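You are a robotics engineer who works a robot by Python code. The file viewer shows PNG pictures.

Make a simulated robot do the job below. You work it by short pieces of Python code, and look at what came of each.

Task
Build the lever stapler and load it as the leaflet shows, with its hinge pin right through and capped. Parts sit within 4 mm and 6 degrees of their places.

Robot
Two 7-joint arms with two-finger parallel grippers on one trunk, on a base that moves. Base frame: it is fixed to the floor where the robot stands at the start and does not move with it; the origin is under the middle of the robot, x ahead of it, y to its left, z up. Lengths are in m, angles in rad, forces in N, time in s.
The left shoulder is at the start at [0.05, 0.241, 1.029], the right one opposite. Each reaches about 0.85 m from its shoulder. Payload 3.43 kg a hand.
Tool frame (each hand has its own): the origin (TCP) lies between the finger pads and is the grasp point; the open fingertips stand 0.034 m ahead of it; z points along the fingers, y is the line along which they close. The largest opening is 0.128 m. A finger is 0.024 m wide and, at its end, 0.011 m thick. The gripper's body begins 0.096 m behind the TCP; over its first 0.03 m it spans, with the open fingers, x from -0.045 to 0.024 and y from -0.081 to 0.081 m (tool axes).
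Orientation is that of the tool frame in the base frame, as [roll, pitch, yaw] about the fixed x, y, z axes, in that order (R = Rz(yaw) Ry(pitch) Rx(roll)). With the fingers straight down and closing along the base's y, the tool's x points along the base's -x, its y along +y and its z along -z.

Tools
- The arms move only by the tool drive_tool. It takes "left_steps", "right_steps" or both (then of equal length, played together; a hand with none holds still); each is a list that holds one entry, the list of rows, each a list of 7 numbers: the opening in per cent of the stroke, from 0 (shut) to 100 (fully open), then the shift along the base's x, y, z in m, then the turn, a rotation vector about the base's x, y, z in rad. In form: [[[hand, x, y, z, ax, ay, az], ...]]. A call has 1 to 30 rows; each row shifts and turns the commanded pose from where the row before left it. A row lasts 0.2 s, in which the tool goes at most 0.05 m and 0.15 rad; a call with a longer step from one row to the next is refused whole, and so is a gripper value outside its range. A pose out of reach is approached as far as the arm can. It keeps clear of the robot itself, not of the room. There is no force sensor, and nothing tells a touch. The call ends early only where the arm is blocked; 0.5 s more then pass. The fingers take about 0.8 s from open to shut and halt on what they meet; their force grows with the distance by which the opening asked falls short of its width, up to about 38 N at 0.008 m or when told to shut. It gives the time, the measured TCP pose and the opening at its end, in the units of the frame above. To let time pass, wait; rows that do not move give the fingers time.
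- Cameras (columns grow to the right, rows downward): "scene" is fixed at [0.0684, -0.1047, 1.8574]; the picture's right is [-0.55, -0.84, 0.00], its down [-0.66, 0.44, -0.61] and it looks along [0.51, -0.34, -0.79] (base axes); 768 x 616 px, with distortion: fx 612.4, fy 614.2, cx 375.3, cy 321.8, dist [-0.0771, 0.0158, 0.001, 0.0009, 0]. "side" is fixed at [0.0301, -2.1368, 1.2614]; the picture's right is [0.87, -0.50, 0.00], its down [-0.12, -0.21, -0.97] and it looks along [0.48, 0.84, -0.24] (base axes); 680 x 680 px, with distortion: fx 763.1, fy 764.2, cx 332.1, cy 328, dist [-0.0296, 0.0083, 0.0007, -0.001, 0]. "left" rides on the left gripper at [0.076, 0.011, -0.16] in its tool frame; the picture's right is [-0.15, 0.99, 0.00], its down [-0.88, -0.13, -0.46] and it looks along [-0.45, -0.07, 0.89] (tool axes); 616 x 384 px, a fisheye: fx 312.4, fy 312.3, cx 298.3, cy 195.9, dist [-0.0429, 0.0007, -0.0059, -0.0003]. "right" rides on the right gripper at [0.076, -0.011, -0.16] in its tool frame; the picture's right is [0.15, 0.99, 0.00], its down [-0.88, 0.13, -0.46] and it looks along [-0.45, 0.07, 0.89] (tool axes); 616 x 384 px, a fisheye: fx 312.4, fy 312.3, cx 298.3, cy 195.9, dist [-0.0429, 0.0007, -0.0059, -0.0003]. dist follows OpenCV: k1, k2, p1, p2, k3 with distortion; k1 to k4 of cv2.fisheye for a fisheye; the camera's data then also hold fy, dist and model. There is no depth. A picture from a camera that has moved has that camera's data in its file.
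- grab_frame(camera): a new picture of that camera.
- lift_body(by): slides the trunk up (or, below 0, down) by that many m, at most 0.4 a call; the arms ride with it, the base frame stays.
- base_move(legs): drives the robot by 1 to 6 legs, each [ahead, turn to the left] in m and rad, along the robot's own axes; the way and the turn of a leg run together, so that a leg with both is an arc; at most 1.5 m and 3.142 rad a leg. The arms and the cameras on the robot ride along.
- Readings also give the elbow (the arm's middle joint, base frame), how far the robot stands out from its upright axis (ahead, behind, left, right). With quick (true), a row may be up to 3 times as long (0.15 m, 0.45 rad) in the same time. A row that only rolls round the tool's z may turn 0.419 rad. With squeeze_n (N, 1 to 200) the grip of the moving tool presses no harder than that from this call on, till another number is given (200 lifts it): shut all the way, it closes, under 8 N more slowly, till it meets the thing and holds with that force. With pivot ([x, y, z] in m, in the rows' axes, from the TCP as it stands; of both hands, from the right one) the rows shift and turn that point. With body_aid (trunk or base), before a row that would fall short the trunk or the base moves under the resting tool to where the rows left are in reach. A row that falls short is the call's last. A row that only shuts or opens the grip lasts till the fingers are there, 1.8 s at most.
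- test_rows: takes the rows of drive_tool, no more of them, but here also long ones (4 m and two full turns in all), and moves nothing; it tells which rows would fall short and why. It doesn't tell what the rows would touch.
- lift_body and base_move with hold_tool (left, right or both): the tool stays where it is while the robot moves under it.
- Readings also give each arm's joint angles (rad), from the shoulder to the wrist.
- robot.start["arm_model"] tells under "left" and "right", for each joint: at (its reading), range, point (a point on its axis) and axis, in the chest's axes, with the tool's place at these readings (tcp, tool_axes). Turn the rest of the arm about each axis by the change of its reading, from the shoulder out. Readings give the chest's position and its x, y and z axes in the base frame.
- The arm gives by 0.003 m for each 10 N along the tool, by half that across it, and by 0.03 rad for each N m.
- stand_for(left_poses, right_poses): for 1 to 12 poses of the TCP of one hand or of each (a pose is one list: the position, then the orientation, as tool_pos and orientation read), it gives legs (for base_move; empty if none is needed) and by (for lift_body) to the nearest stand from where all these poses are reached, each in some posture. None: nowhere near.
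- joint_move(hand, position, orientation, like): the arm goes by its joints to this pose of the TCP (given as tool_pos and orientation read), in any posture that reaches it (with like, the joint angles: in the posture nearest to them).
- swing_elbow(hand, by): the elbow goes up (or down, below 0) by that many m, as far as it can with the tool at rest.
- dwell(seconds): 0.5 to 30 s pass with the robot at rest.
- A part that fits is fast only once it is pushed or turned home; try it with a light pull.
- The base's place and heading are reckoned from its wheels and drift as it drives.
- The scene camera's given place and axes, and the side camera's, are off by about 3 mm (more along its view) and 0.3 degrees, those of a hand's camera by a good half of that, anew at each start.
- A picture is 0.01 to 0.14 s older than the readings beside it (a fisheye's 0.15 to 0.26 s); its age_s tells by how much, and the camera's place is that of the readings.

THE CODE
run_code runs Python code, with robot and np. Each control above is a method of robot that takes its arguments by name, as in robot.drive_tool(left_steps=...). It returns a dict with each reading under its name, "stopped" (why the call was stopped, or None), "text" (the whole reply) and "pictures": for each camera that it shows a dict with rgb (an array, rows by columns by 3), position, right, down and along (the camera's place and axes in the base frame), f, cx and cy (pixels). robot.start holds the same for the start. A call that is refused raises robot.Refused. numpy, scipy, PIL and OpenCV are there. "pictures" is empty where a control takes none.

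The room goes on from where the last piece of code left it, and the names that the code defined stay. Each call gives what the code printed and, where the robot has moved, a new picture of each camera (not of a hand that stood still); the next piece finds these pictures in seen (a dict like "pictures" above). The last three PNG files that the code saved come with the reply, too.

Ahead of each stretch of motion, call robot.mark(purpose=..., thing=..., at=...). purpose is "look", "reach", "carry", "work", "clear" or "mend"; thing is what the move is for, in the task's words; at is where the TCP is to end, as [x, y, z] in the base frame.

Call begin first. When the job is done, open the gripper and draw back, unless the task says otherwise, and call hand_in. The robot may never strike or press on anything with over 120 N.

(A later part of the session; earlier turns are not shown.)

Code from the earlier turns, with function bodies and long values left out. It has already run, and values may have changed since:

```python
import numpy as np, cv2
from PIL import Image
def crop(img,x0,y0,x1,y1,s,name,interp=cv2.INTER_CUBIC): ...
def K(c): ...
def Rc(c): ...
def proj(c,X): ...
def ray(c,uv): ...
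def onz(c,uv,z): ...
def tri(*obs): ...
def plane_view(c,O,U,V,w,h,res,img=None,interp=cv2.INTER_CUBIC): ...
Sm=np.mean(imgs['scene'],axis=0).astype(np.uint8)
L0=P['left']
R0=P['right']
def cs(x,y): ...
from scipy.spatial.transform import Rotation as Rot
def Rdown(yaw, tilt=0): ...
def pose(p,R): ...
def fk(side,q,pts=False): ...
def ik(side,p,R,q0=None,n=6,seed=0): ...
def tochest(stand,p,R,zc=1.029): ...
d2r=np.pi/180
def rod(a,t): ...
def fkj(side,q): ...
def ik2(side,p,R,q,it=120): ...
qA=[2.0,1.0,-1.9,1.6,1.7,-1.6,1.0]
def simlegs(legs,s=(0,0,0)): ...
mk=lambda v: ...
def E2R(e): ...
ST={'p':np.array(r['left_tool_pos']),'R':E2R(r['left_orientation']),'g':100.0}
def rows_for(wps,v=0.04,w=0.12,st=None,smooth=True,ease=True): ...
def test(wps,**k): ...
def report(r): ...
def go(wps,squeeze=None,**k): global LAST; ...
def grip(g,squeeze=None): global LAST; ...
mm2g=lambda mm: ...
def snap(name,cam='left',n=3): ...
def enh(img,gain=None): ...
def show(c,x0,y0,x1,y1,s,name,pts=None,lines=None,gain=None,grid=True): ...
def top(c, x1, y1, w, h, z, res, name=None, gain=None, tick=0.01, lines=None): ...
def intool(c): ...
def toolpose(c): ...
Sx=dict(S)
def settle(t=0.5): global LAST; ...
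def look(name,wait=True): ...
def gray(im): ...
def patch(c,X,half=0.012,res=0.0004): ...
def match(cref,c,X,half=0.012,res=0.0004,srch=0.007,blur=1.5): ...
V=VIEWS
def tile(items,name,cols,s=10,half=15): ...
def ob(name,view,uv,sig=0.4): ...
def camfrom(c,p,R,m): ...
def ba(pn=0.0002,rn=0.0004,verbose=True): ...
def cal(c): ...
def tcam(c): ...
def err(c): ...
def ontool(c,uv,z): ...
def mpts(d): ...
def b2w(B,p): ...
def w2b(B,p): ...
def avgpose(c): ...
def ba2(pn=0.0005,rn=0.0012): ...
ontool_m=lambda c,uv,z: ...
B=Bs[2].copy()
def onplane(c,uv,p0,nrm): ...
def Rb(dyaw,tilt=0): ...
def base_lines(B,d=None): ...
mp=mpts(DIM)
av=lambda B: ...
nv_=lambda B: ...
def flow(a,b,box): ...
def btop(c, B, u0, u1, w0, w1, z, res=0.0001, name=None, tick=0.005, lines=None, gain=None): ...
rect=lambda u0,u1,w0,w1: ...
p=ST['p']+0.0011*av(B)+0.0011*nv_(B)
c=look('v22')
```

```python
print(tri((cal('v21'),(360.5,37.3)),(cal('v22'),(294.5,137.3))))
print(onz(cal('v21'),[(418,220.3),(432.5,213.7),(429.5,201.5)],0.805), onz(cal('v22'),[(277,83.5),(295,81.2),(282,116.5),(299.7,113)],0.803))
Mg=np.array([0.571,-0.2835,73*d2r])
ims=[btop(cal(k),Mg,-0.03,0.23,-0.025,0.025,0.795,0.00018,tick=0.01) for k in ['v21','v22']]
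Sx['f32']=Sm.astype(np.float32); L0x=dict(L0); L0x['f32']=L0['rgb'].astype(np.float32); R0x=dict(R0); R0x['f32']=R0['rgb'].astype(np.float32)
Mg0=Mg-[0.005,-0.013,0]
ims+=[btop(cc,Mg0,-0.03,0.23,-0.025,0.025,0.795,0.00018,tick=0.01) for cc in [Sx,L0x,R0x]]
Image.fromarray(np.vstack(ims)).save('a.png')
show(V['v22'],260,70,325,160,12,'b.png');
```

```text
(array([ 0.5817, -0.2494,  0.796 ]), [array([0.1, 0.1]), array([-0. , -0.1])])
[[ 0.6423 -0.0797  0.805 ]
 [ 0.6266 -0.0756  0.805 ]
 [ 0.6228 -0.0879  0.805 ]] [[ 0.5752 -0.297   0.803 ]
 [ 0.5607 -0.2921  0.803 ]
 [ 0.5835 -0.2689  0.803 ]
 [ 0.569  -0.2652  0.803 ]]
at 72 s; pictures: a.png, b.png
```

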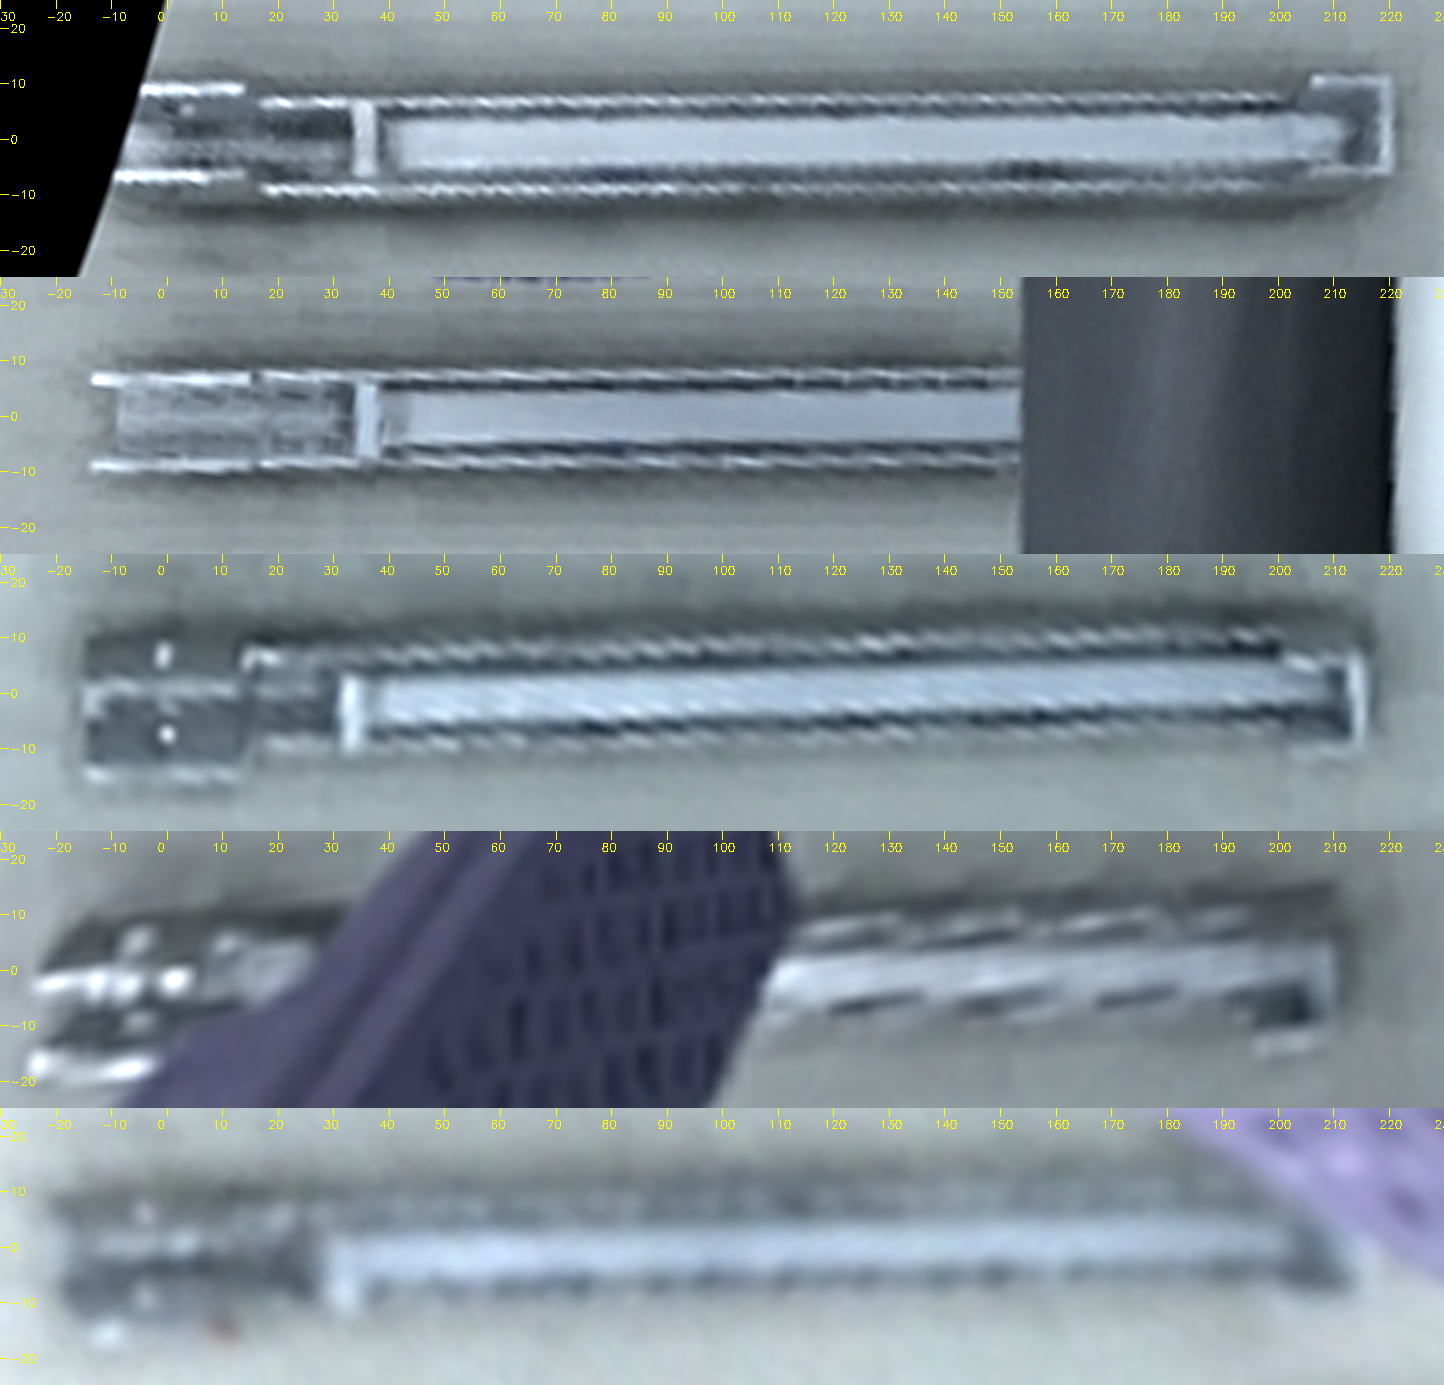

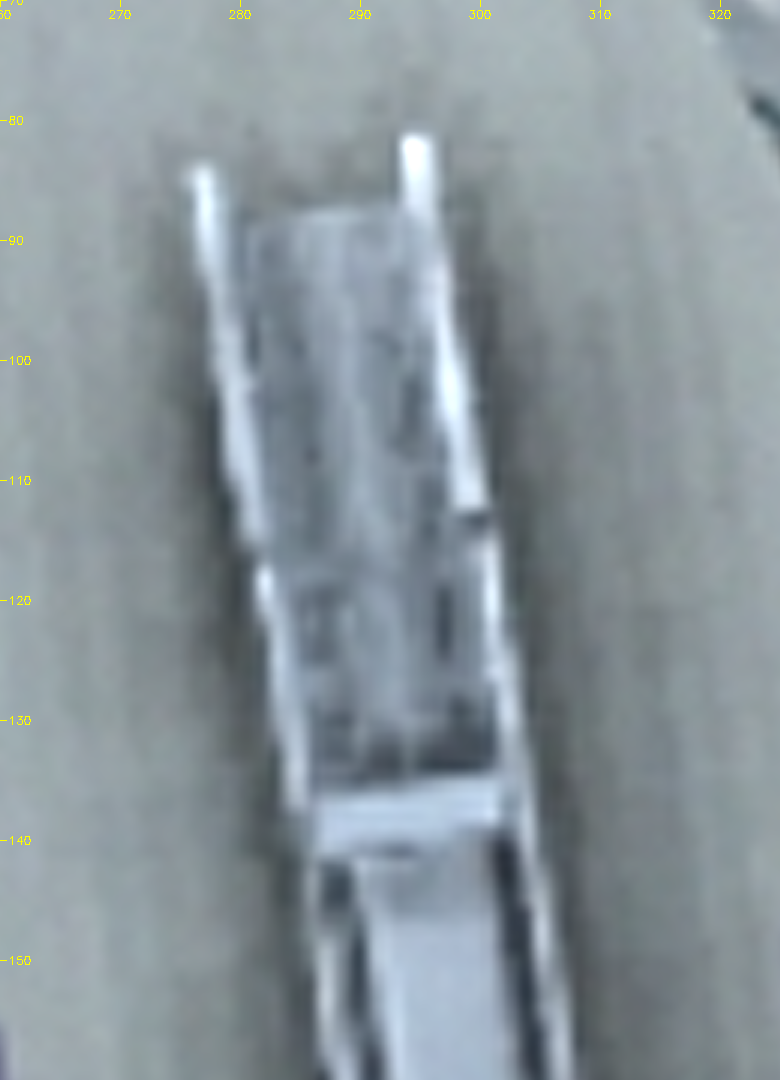

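```python
Mg2=np.r_[b2w(Mg,[0.0024,-0.0008,0])[:2],73.25*d2r]
TILT=-22
Rg=Rdown(Mg2[2],TILT*d2r); tip=b2w(Mg2,[0.048,0,0.7875]); tgt=tip-0.034*Rg[:,2]-np.array([0.0003,0.001,0.0003]); print(tgt)
robot.mark(purpose='reach',thing='magazine',at=tgt.tolist())
go([(tgt+[0,0,0.025],Rg,mm2g(34)),(tgt,)],v=0.022)
grip(0)
c=look('v23'); show(c,220,40,380,280,5,'a.png');
btop(cal(c),Mg2,-0.03,0.14,-0.025,0.025,0.794,0.00012,'b.png',tick=0.01);
```

```text
[ 0.5897 -0.2243  0.8187]
t 73.1 stop None p [ 0.588  -0.223   0.8179] err mm [-1.7  1.3 -0.8] rot deg [ 0.15  0.1  -0.05] open 0.034 q [1.234, 2.414, -1.972, 2.307, 1.78, -0.997, 1.299] el [0.3773, -0.0899, 1.2202]
t 73.8 stop None p [ 0.5881 -0.2229  0.8177] err mm [-1.6  1.4 -1. ] rot deg [ 0.26  0.07 -0.05] open 0.0163 q [1.234, 2.414, -1.972, 2.307, 1.778, -0.997, 1.3] el [0.3773, -0.0899, 1.2202]
v23 cam-tool [ 0.5895 -0.2241  0.8199] err mm [-0.2  0.2  1.1] rot [0.18 0.09 0.08] open 0.0163
at 74 s; pictures: scene, left, side, a.png, b.png
```

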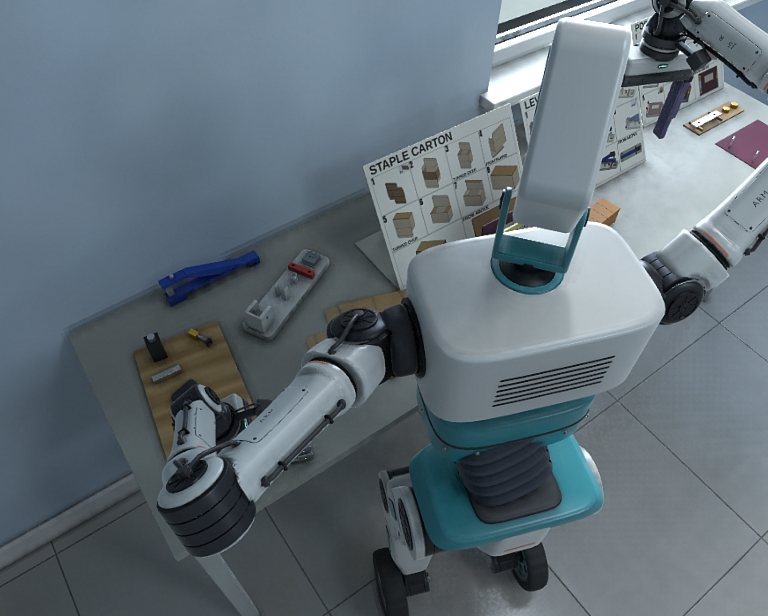

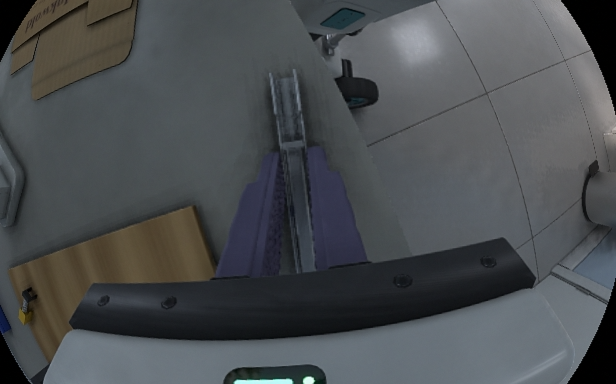

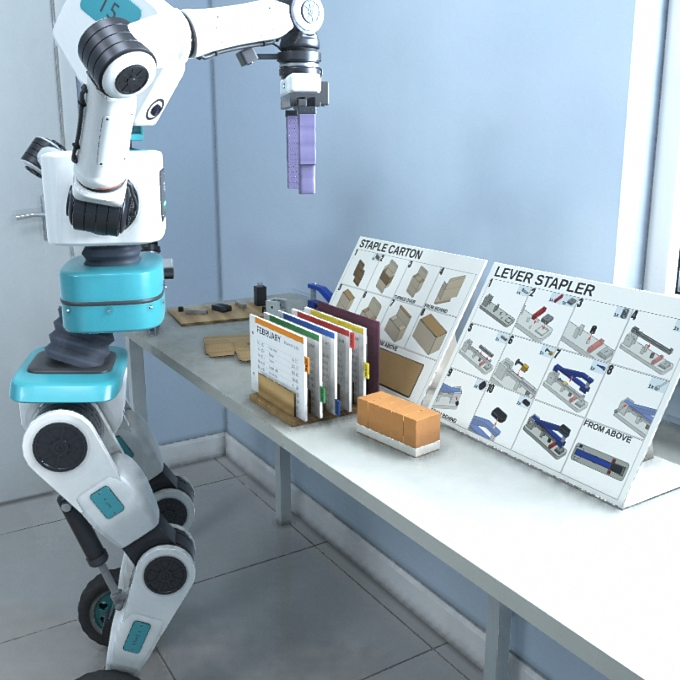

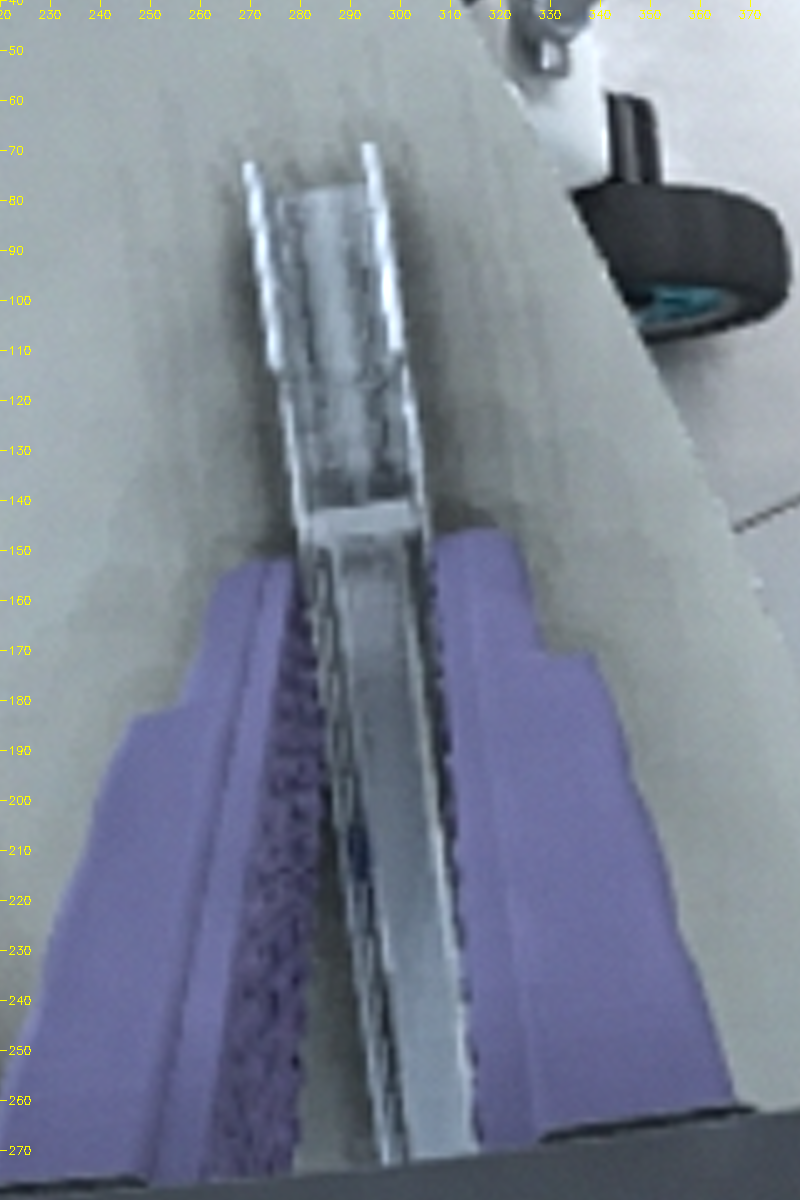

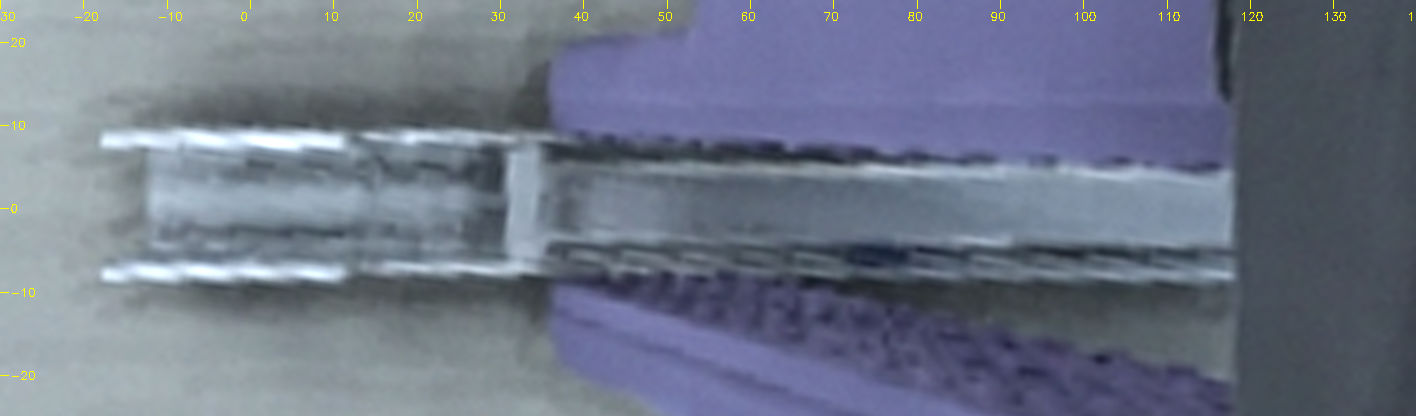

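```python
c=V['v23']
def held(c,Bp,z):
    # frame of the held part (origin, axes) in the tool frame
    Rp=Rot.from_euler('z',Bp[2]).as_matrix(); return c['cR'].T@(np.array([Bp[0],Bp[1],z])-c['cp']),c['cR'].T@Rp
def place(H,B,u,w,z,dyaw=0,pitch=0):
    Rp=Rot.from_euler('z',B[2]+dyaw*d2r).as_matrix()@Rot.from_euler('y',pitch*d2r).as_matrix(); R=Rp@H[1].T
    return b2w(B,[u,w,z])-R@H[0],R
HM=held(c,np.r_[b2w(Mg2,[-0.0009,0.0005,0])[:2],Mg2[2]],0.7815); print(HM)
tgt,R=place(HM,B,0.004,0,0.856); print(tgt)
wps=[(ST['p']+[0.003,0.003,0.04],),([0.63,-0.20,0.915],Rdown(65*d2r,-22*d2r)),([0.78,-0.26,0.93],Rdown(5*d2r,-22*d2r)),(tgt+[-0.01,0.01,0.025],Rdown(-55*d2r,-22*d2r)),(tgt,R)]
test(wps,w=0.14)
robot.mark(purpose='carry',thing='magazine',at=place(HM,B,0,0,0.82)[0].tolist())
go(wps,w=0.14)
c=look('v24'); show(cal(c),220,20,380,280,5,'a.png',lines=base_lines(B)[:4]);
ims=[btop(cal(c),B,-0.04,0.13,-0.045,0.045,z,0.00014,tick=0.01) for z in (0.849,0.83)]
Image.fromarray(np.vstack(ims)).save('b.png')
```

```text
(array([0.0421, 0.0003, 0.0582]), array([[-0.9281, -0.0021,  0.3723],
       [-0.0014,  1.    ,  0.0023],
       [-0.3723,  0.0017, -0.9281]]))
[ 0.9176 -0.4155  0.8944]
20 every row is in reach
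t 78.8 stop None p [ 0.9173 -0.4142  0.8965] err mm [-0.3  1.3  2.1] rot deg [ 0.18 -0.15 -0.17] open 0.0161 q [1.576, 0.824, -1.7, 1.478, 1.555, -1.829, -0.066] el [0.7824, -0.2521, 1.1503]
v24 cam-tool [ 0.9167 -0.4138  0.896 ] err mm [-1.   1.8  1.7] rot [0.14 0.01 0.03] open 0.0161
at 79 s; pictures: scene, left, side, a.png, b.png
```

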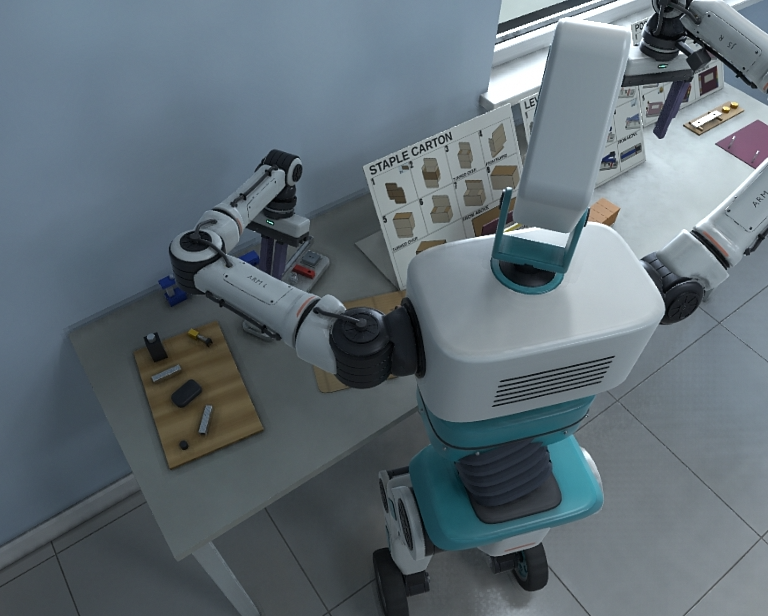

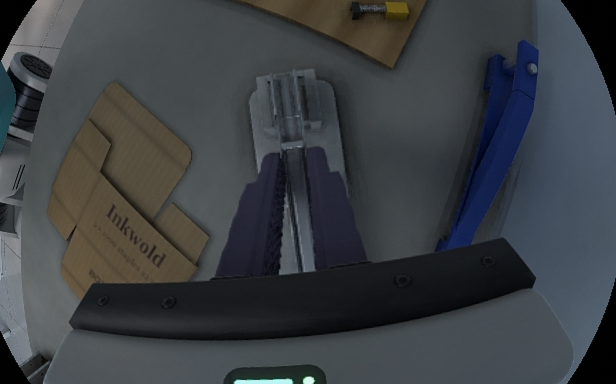

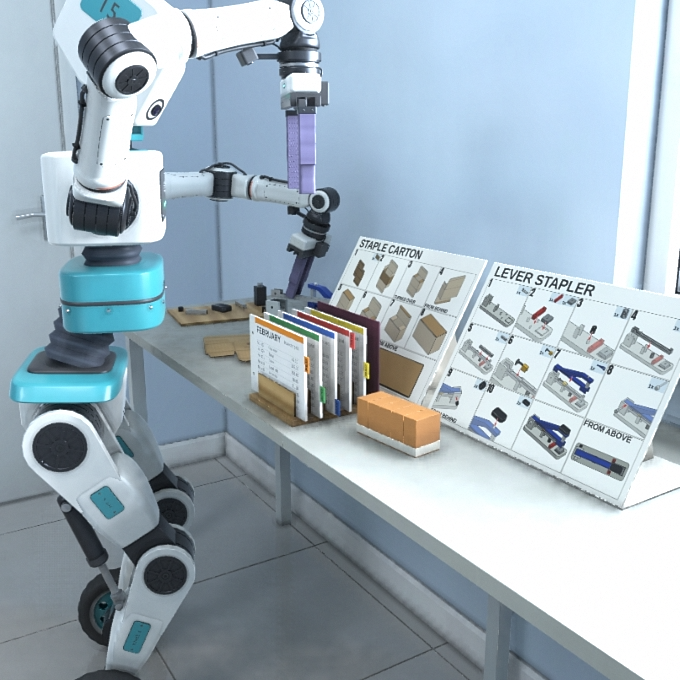

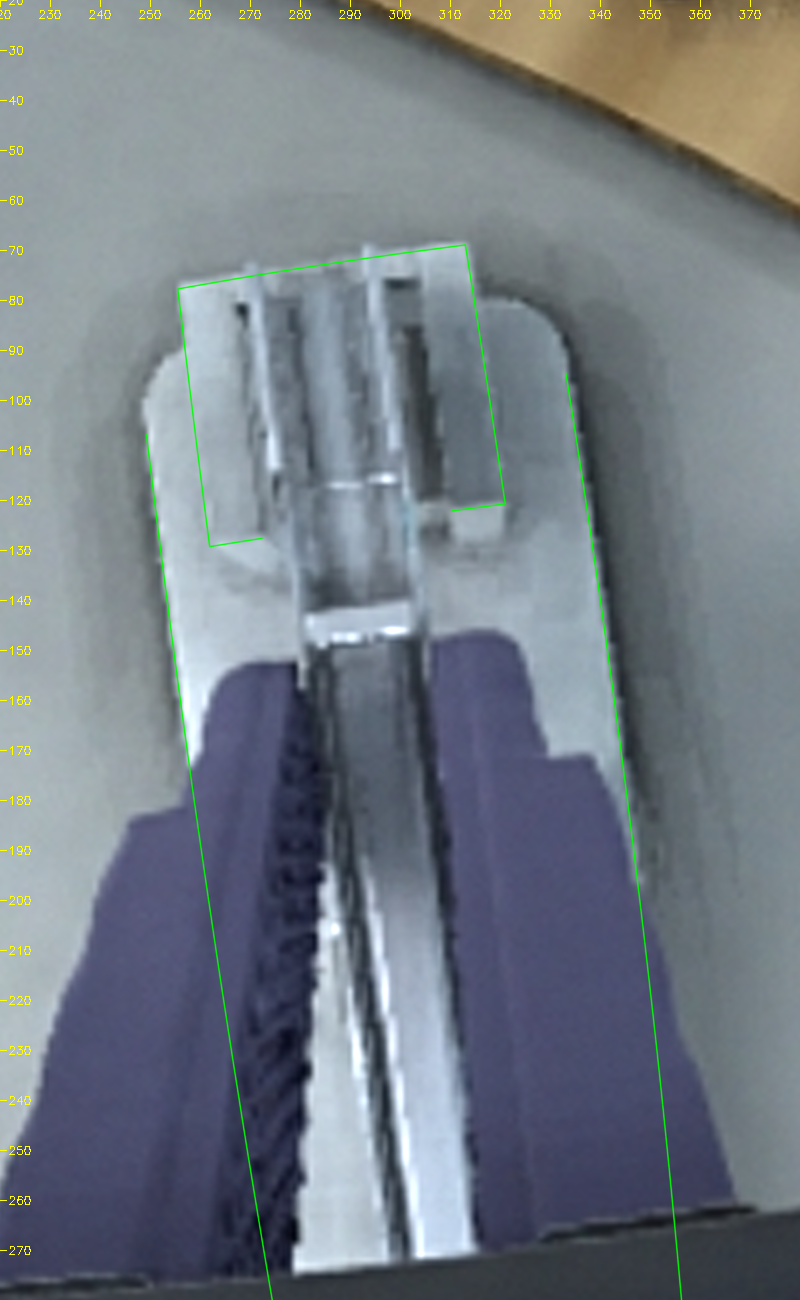

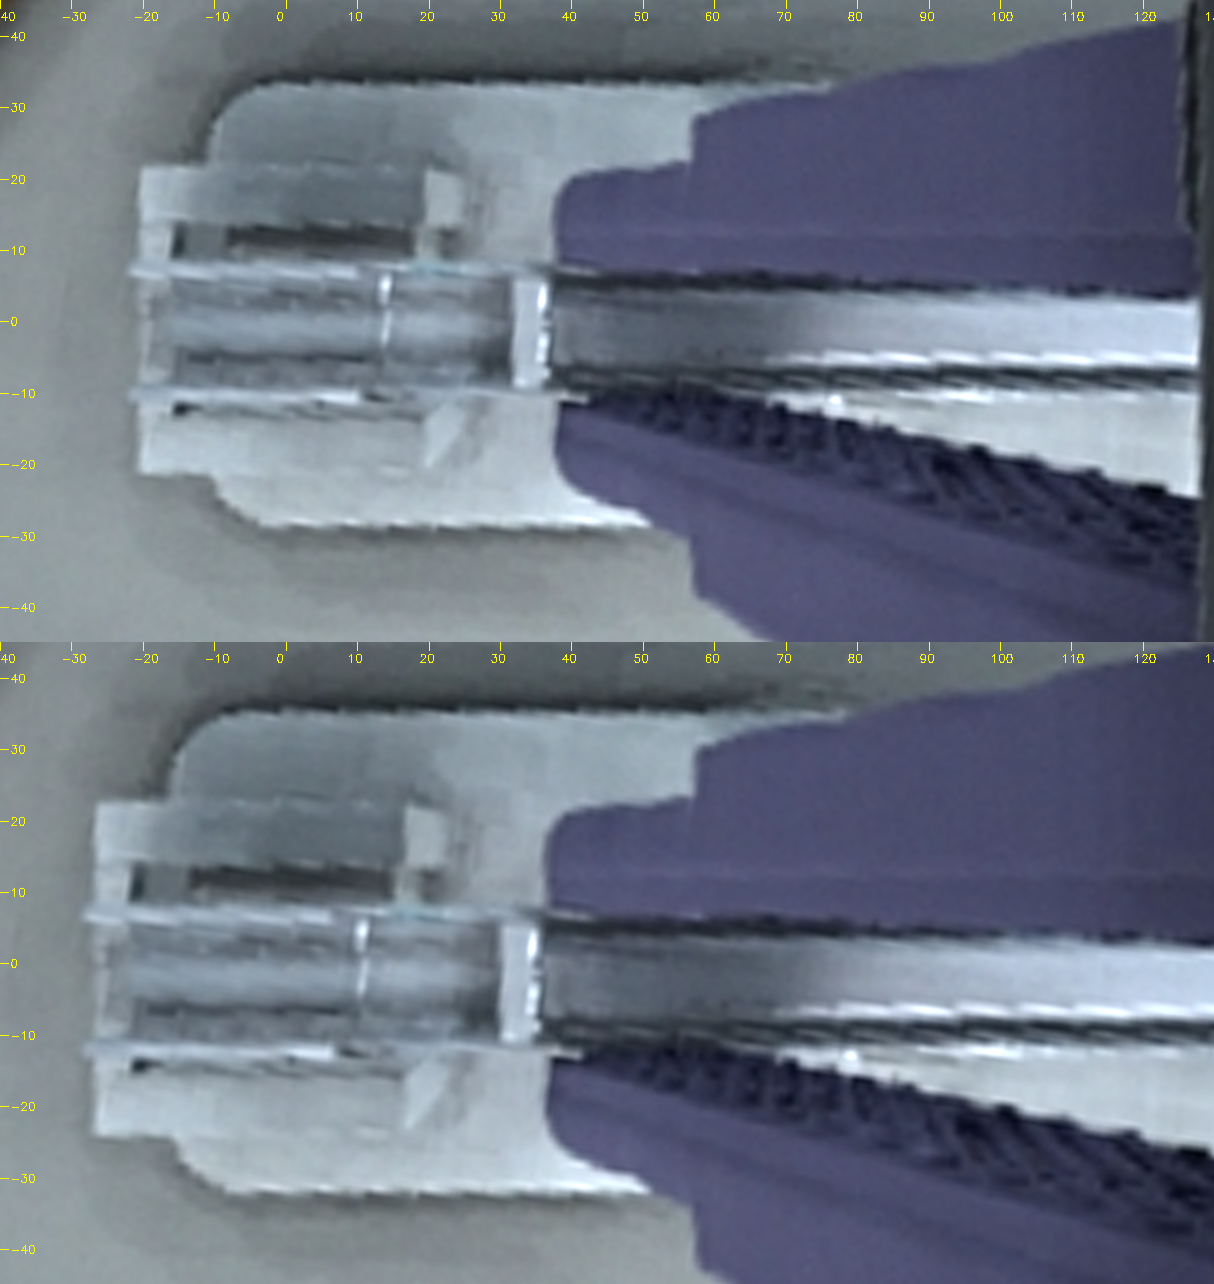

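```python
ims=[btop(cal(k),B,0.055,0.11,-0.025,0.03,0.83,0.00012) for k in ['v6','v5','v9','v10','v19','v20']]
Image.fromarray(np.vstack([np.hstack(ims[:3]),np.hstack(ims[3:])])).save('a.png')
for k in ['v6','v5','v9','v10','v19','v20']: print(k,w2b(B,cal(k)['position']))
def where(c,H,B):
    p=w2b(B,c['cp']+c['cR']@H[0]); Rp=Rot.from_euler('z',-B[2]).as_matrix()@c['cR']@H[1]
    print('held origin (mm)',np.round(p*1e3,1),'roll,pitch,yaw',np.round(Rot.from_matrix(Rp).as_euler('xyz')/d2r,2)); return p
where(V['v24'],HM,B)
```

```text
v6 [-0.0024 -0.0119  1.0573]
v5 [0.0061 0.0111 0.9751]
v9 [ 0.1167 -0.0755  1.0361]
v10 [ 0.1577 -0.075   1.0054]
v19 [ 0.1237 -0.0766  1.0173]
v20 [ 0.1244 -0.0754  0.9981]
held origin (mm) [  1.9  -0.  857.8] roll,pitch,yaw [0.06 0.13 0.03]
at 79 s; pictures: a.png
```

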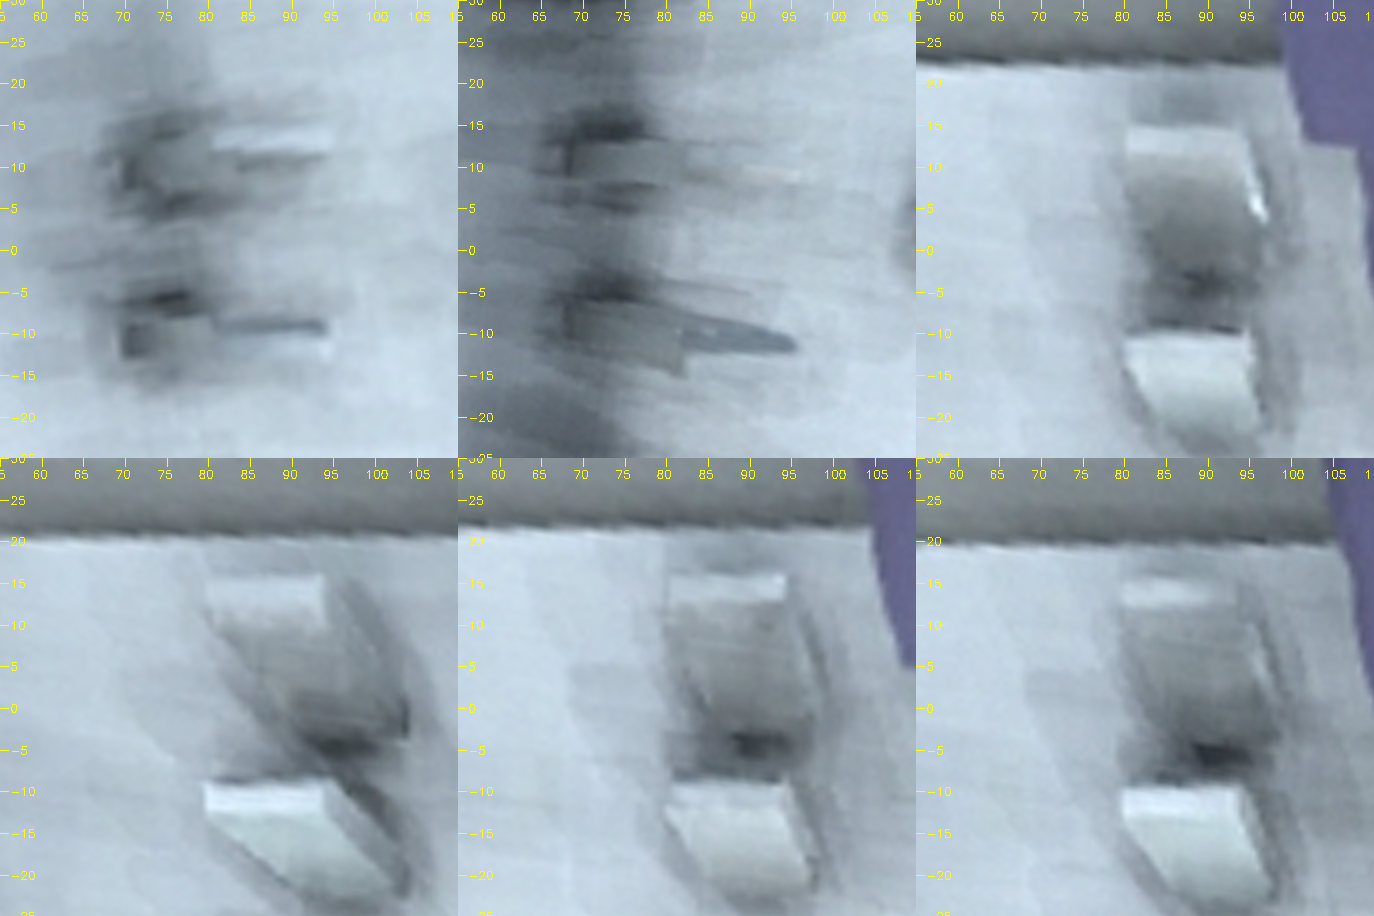

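```python
tgt,R=place(HM,B,0.003,0.00035,0.8245)
go([(tgt+[0,0,0.012],R),(tgt,)],v=0.008,smooth=False)
c=look('v25'); where(c,HM,B)
show(cal(c),220,20,380,280,5,'a.png');
ims=[btop(cal(c),B,-0.04,0.06,-0.03,0.03,z,0.00009,tick=0.005) for z in (0.849,)]
Image.fromarray(np.vstack(ims)).save('b.png')
```

```text
t 80.5 stop None p [ 0.9165 -0.4132  0.8628] err mm [-1.   1.3 -0.1] rot deg [0.18 0.09 0.03] open 0.0161 q [1.513, 0.817, -1.71, 1.459, 1.522, -1.768, -0.07] el [0.7816, -0.2509, 1.1386]
v25 cam-tool [ 0.9175 -0.4125  0.8637] err mm [-0.   2.   0.9] rot [ 0.13 -0.02  0.1 ] open 0.0161
held origin (mm) [  1.2   1.2 825.5] roll,pitch,yaw [0.08 0.11 0.1 ]
at 81 s; pictures: scene, left, side, a.png, b.png
```

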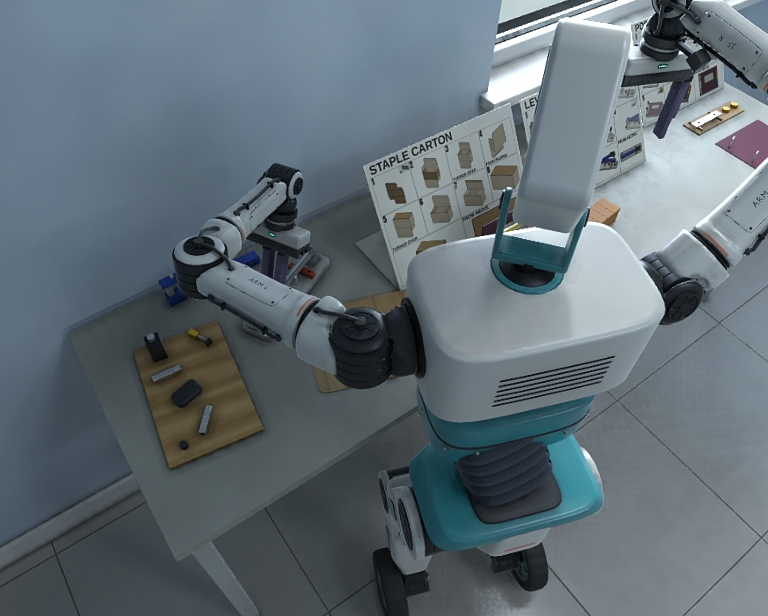

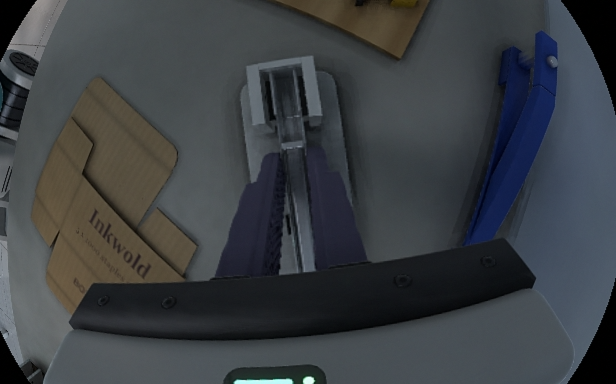

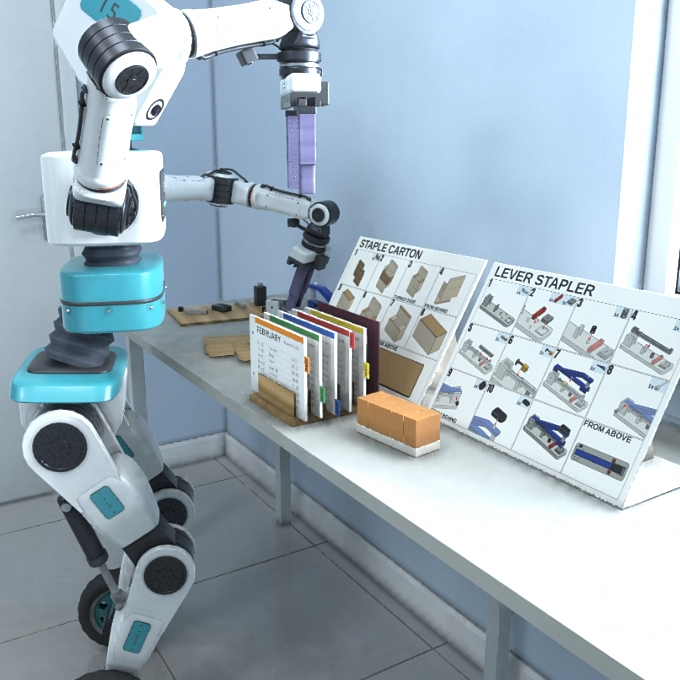

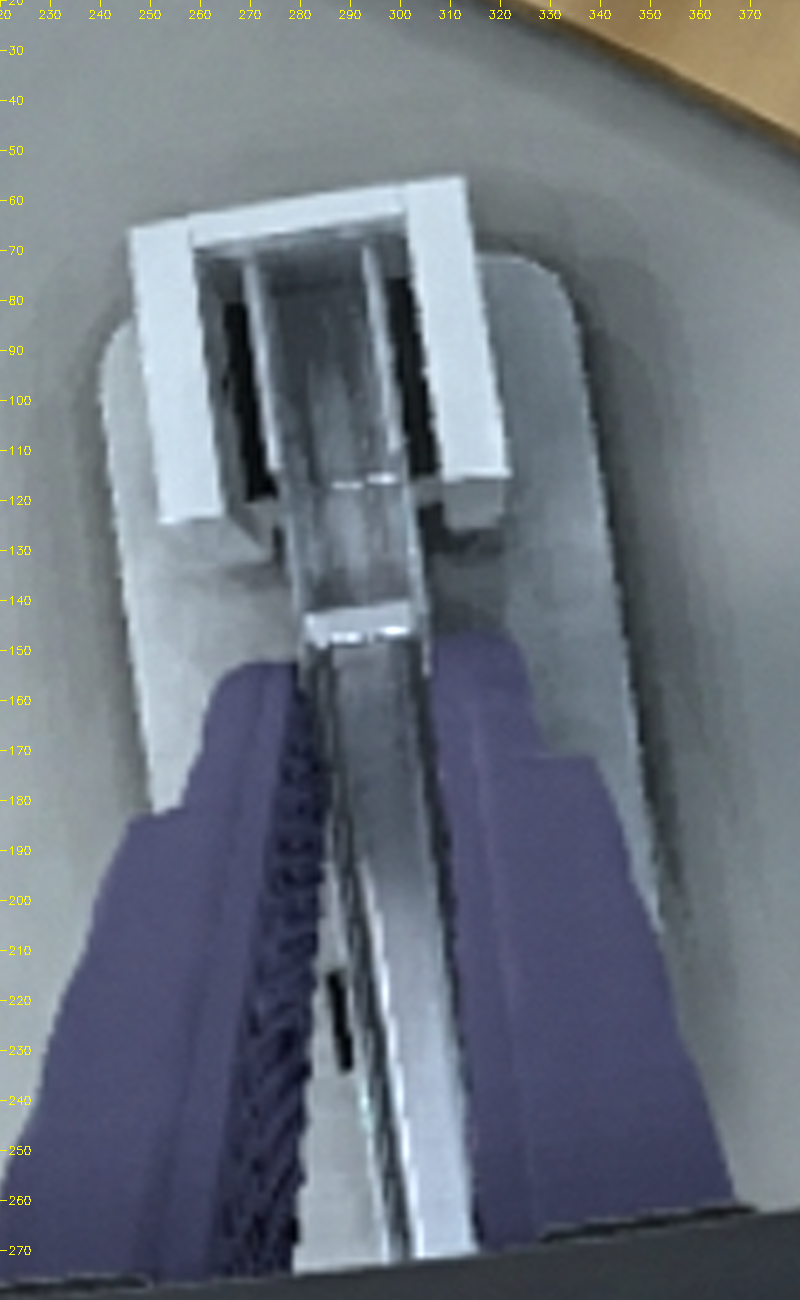

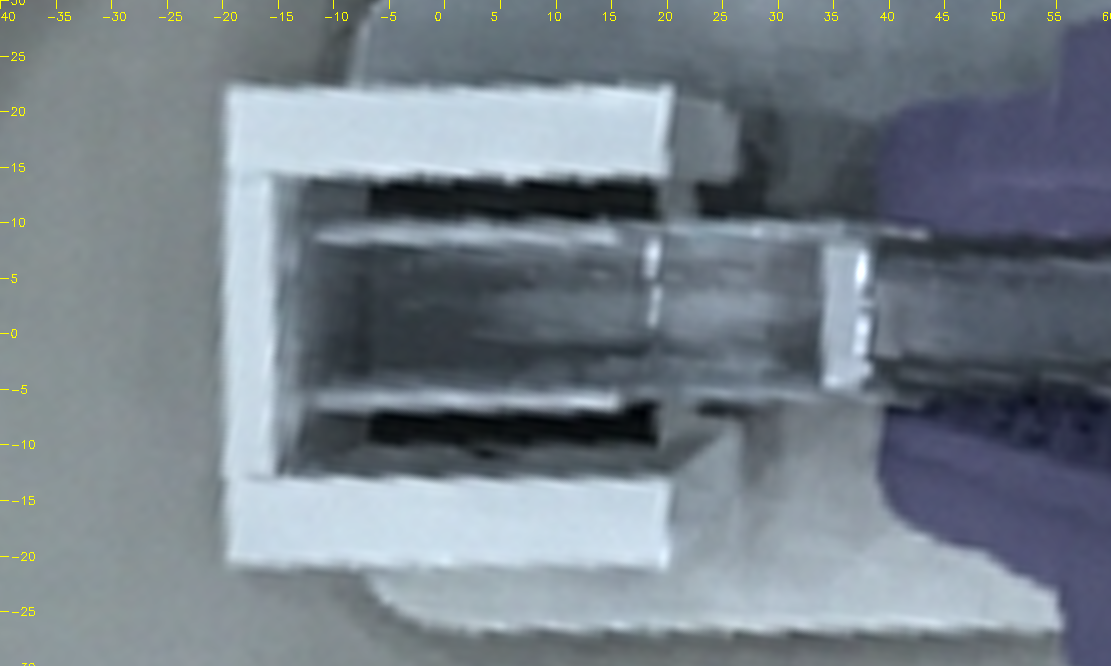

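```python
p=ST['p']-0.001*av(B)-0.0006*nv_(B)
go([(p+[0,0,-0.002],),(p+[0,0,-0.008],)],v=0.004,smooth=False)
c=look('v26'); where(c,HM,B)
show(cal(c),220,20,380,280,5,'a.png');
ims=[btop(cal(c),B,-0.04,0.06,-0.03,0.03,z,0.00009,tick=0.005) for z in (0.849,0.842)]
Image.fromarray(np.vstack(ims)).save('b.png')
```

```text
t 82.1 stop None p [ 0.9159 -0.4138  0.8598] err mm [-0.6  0.1  4.9] rot deg [ 0.08 -0.08 -0.01] open 0.0161 q [1.506, 0.815, -1.709, 1.454, 1.517, -1.763, -0.072] el [0.7827, -0.2523, 1.1357]
v26 cam-tool [ 0.916  -0.4129  0.8604] err mm [-0.4  1.   5.6] rot [ 0.05 -0.04  0.12] open 0.0161
held origin (mm) [  0.9  -0.2 822.1] roll,pitch,yaw [0.06 0.02 0.12]
at 83 s; pictures: scene, side, a.png, b.png
```

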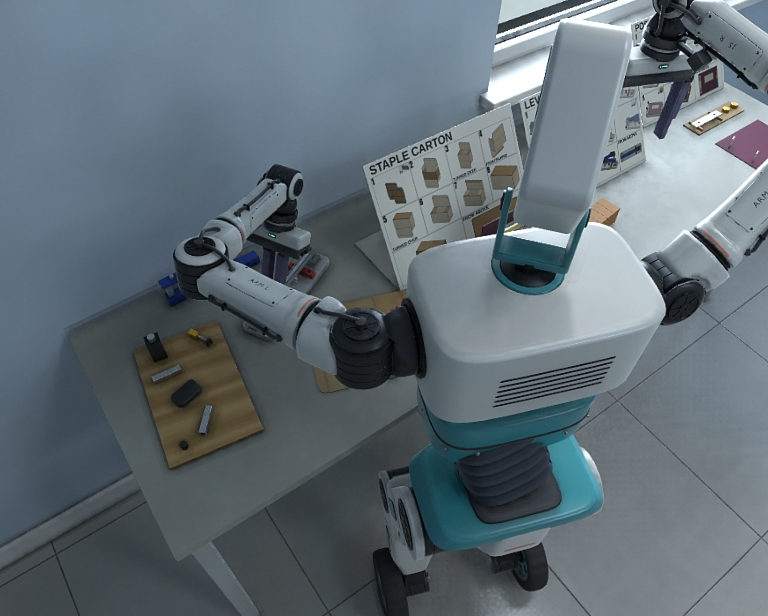

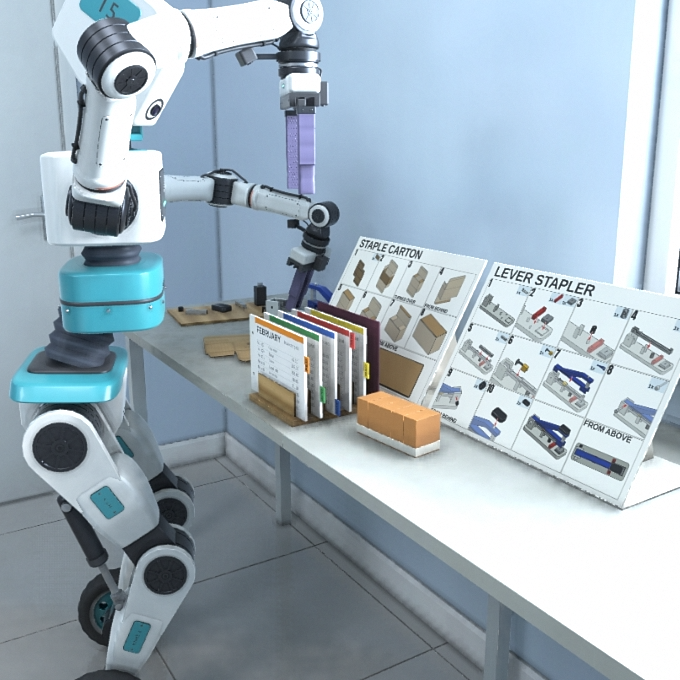

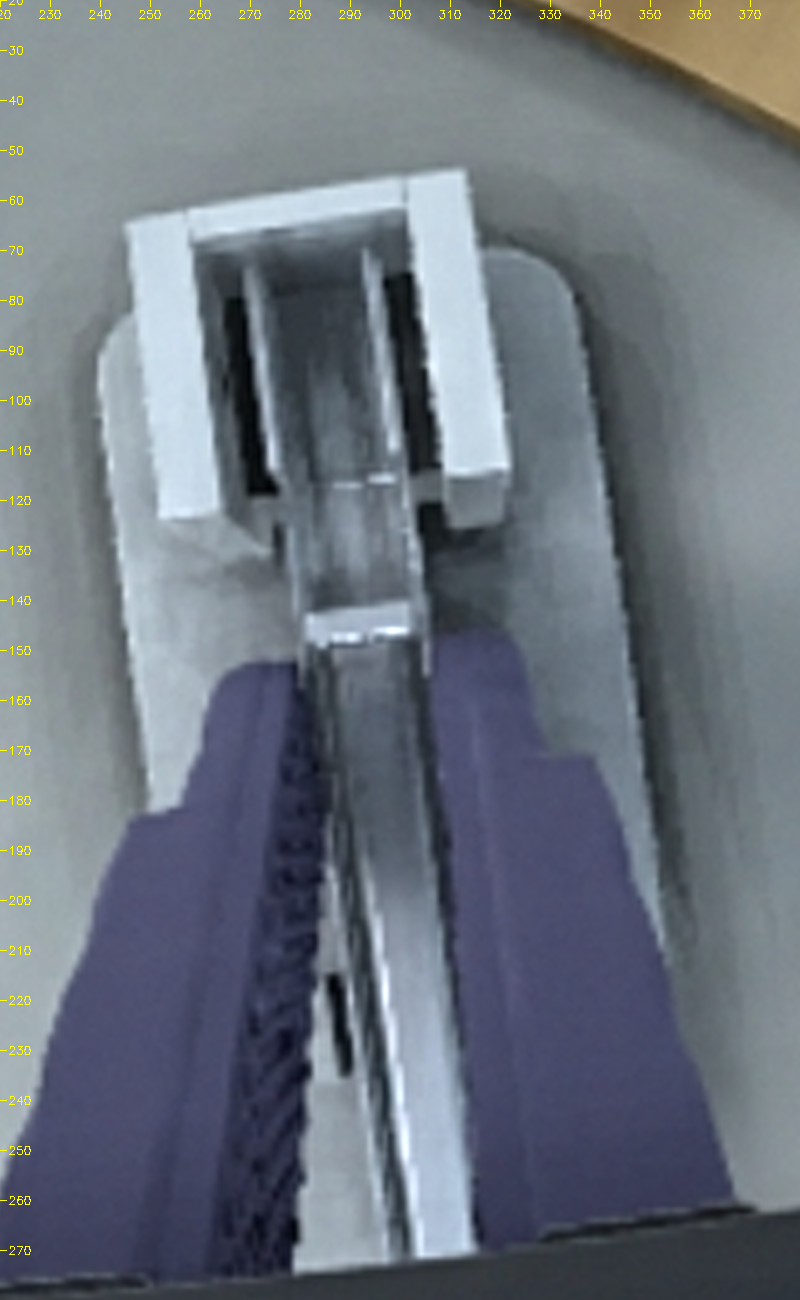

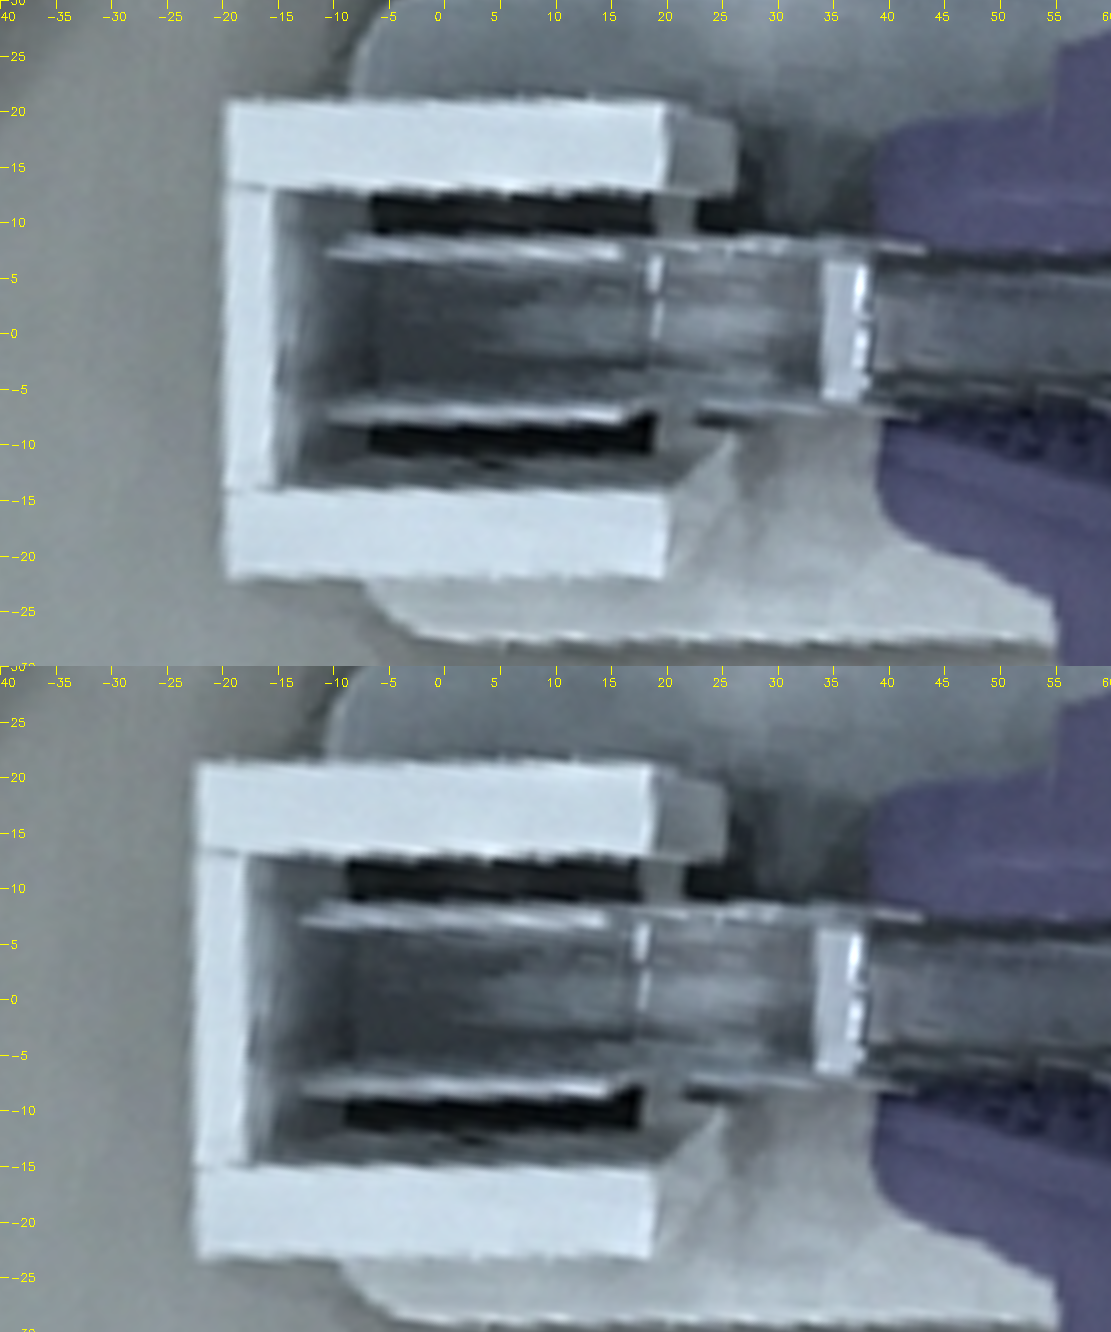

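```python
p=ST['p']+[0,0,0.0045]
go([(p,),(p-0.0009*av(B),)],v=0.004,smooth=False)
c=look('v27'); where(c,HM,B)
for box in [(240,50,268,130),(300,48,325,122),(275,130,306,152)]: print(flow('v26','v27',box))
ims=[btop(cal(k),B,-0.04,0.06,-0.03,0.03,0.849,0.00009,tick=0.005) for k in ('v26','v27')]
Image.fromarray(np.vstack(ims)).save('b.png')
```

```text
t 83.4 stop None p [ 0.9155 -0.4127  0.8603] err mm [-0.5  0.4  0.9] rot deg [ 0.08 -0.08 -0.01] open 0.0161 q [1.508, 0.82, -1.707, 1.464, 1.517, -1.765, -0.066] el [0.7822, -0.2552, 1.1346]
v27 cam-tool [ 0.916  -0.4127  0.8609] err mm [-0.   0.4  1.6] rot [ 0.12 -0.13  0.1 ] open 0.0161
held origin (mm) [  0.7  -0.1 822.6] roll,pitch,yaw [0.17 0.05 0.1 ]
(array([0.78, 0.73], dtype=float32), 0.992)
(array([0.81, 0.63], dtype=float32), 0.991)
(array([0.01, 0.02], dtype=float32), 0.995)
at 84 s; pictures: scene, side, b.png
```

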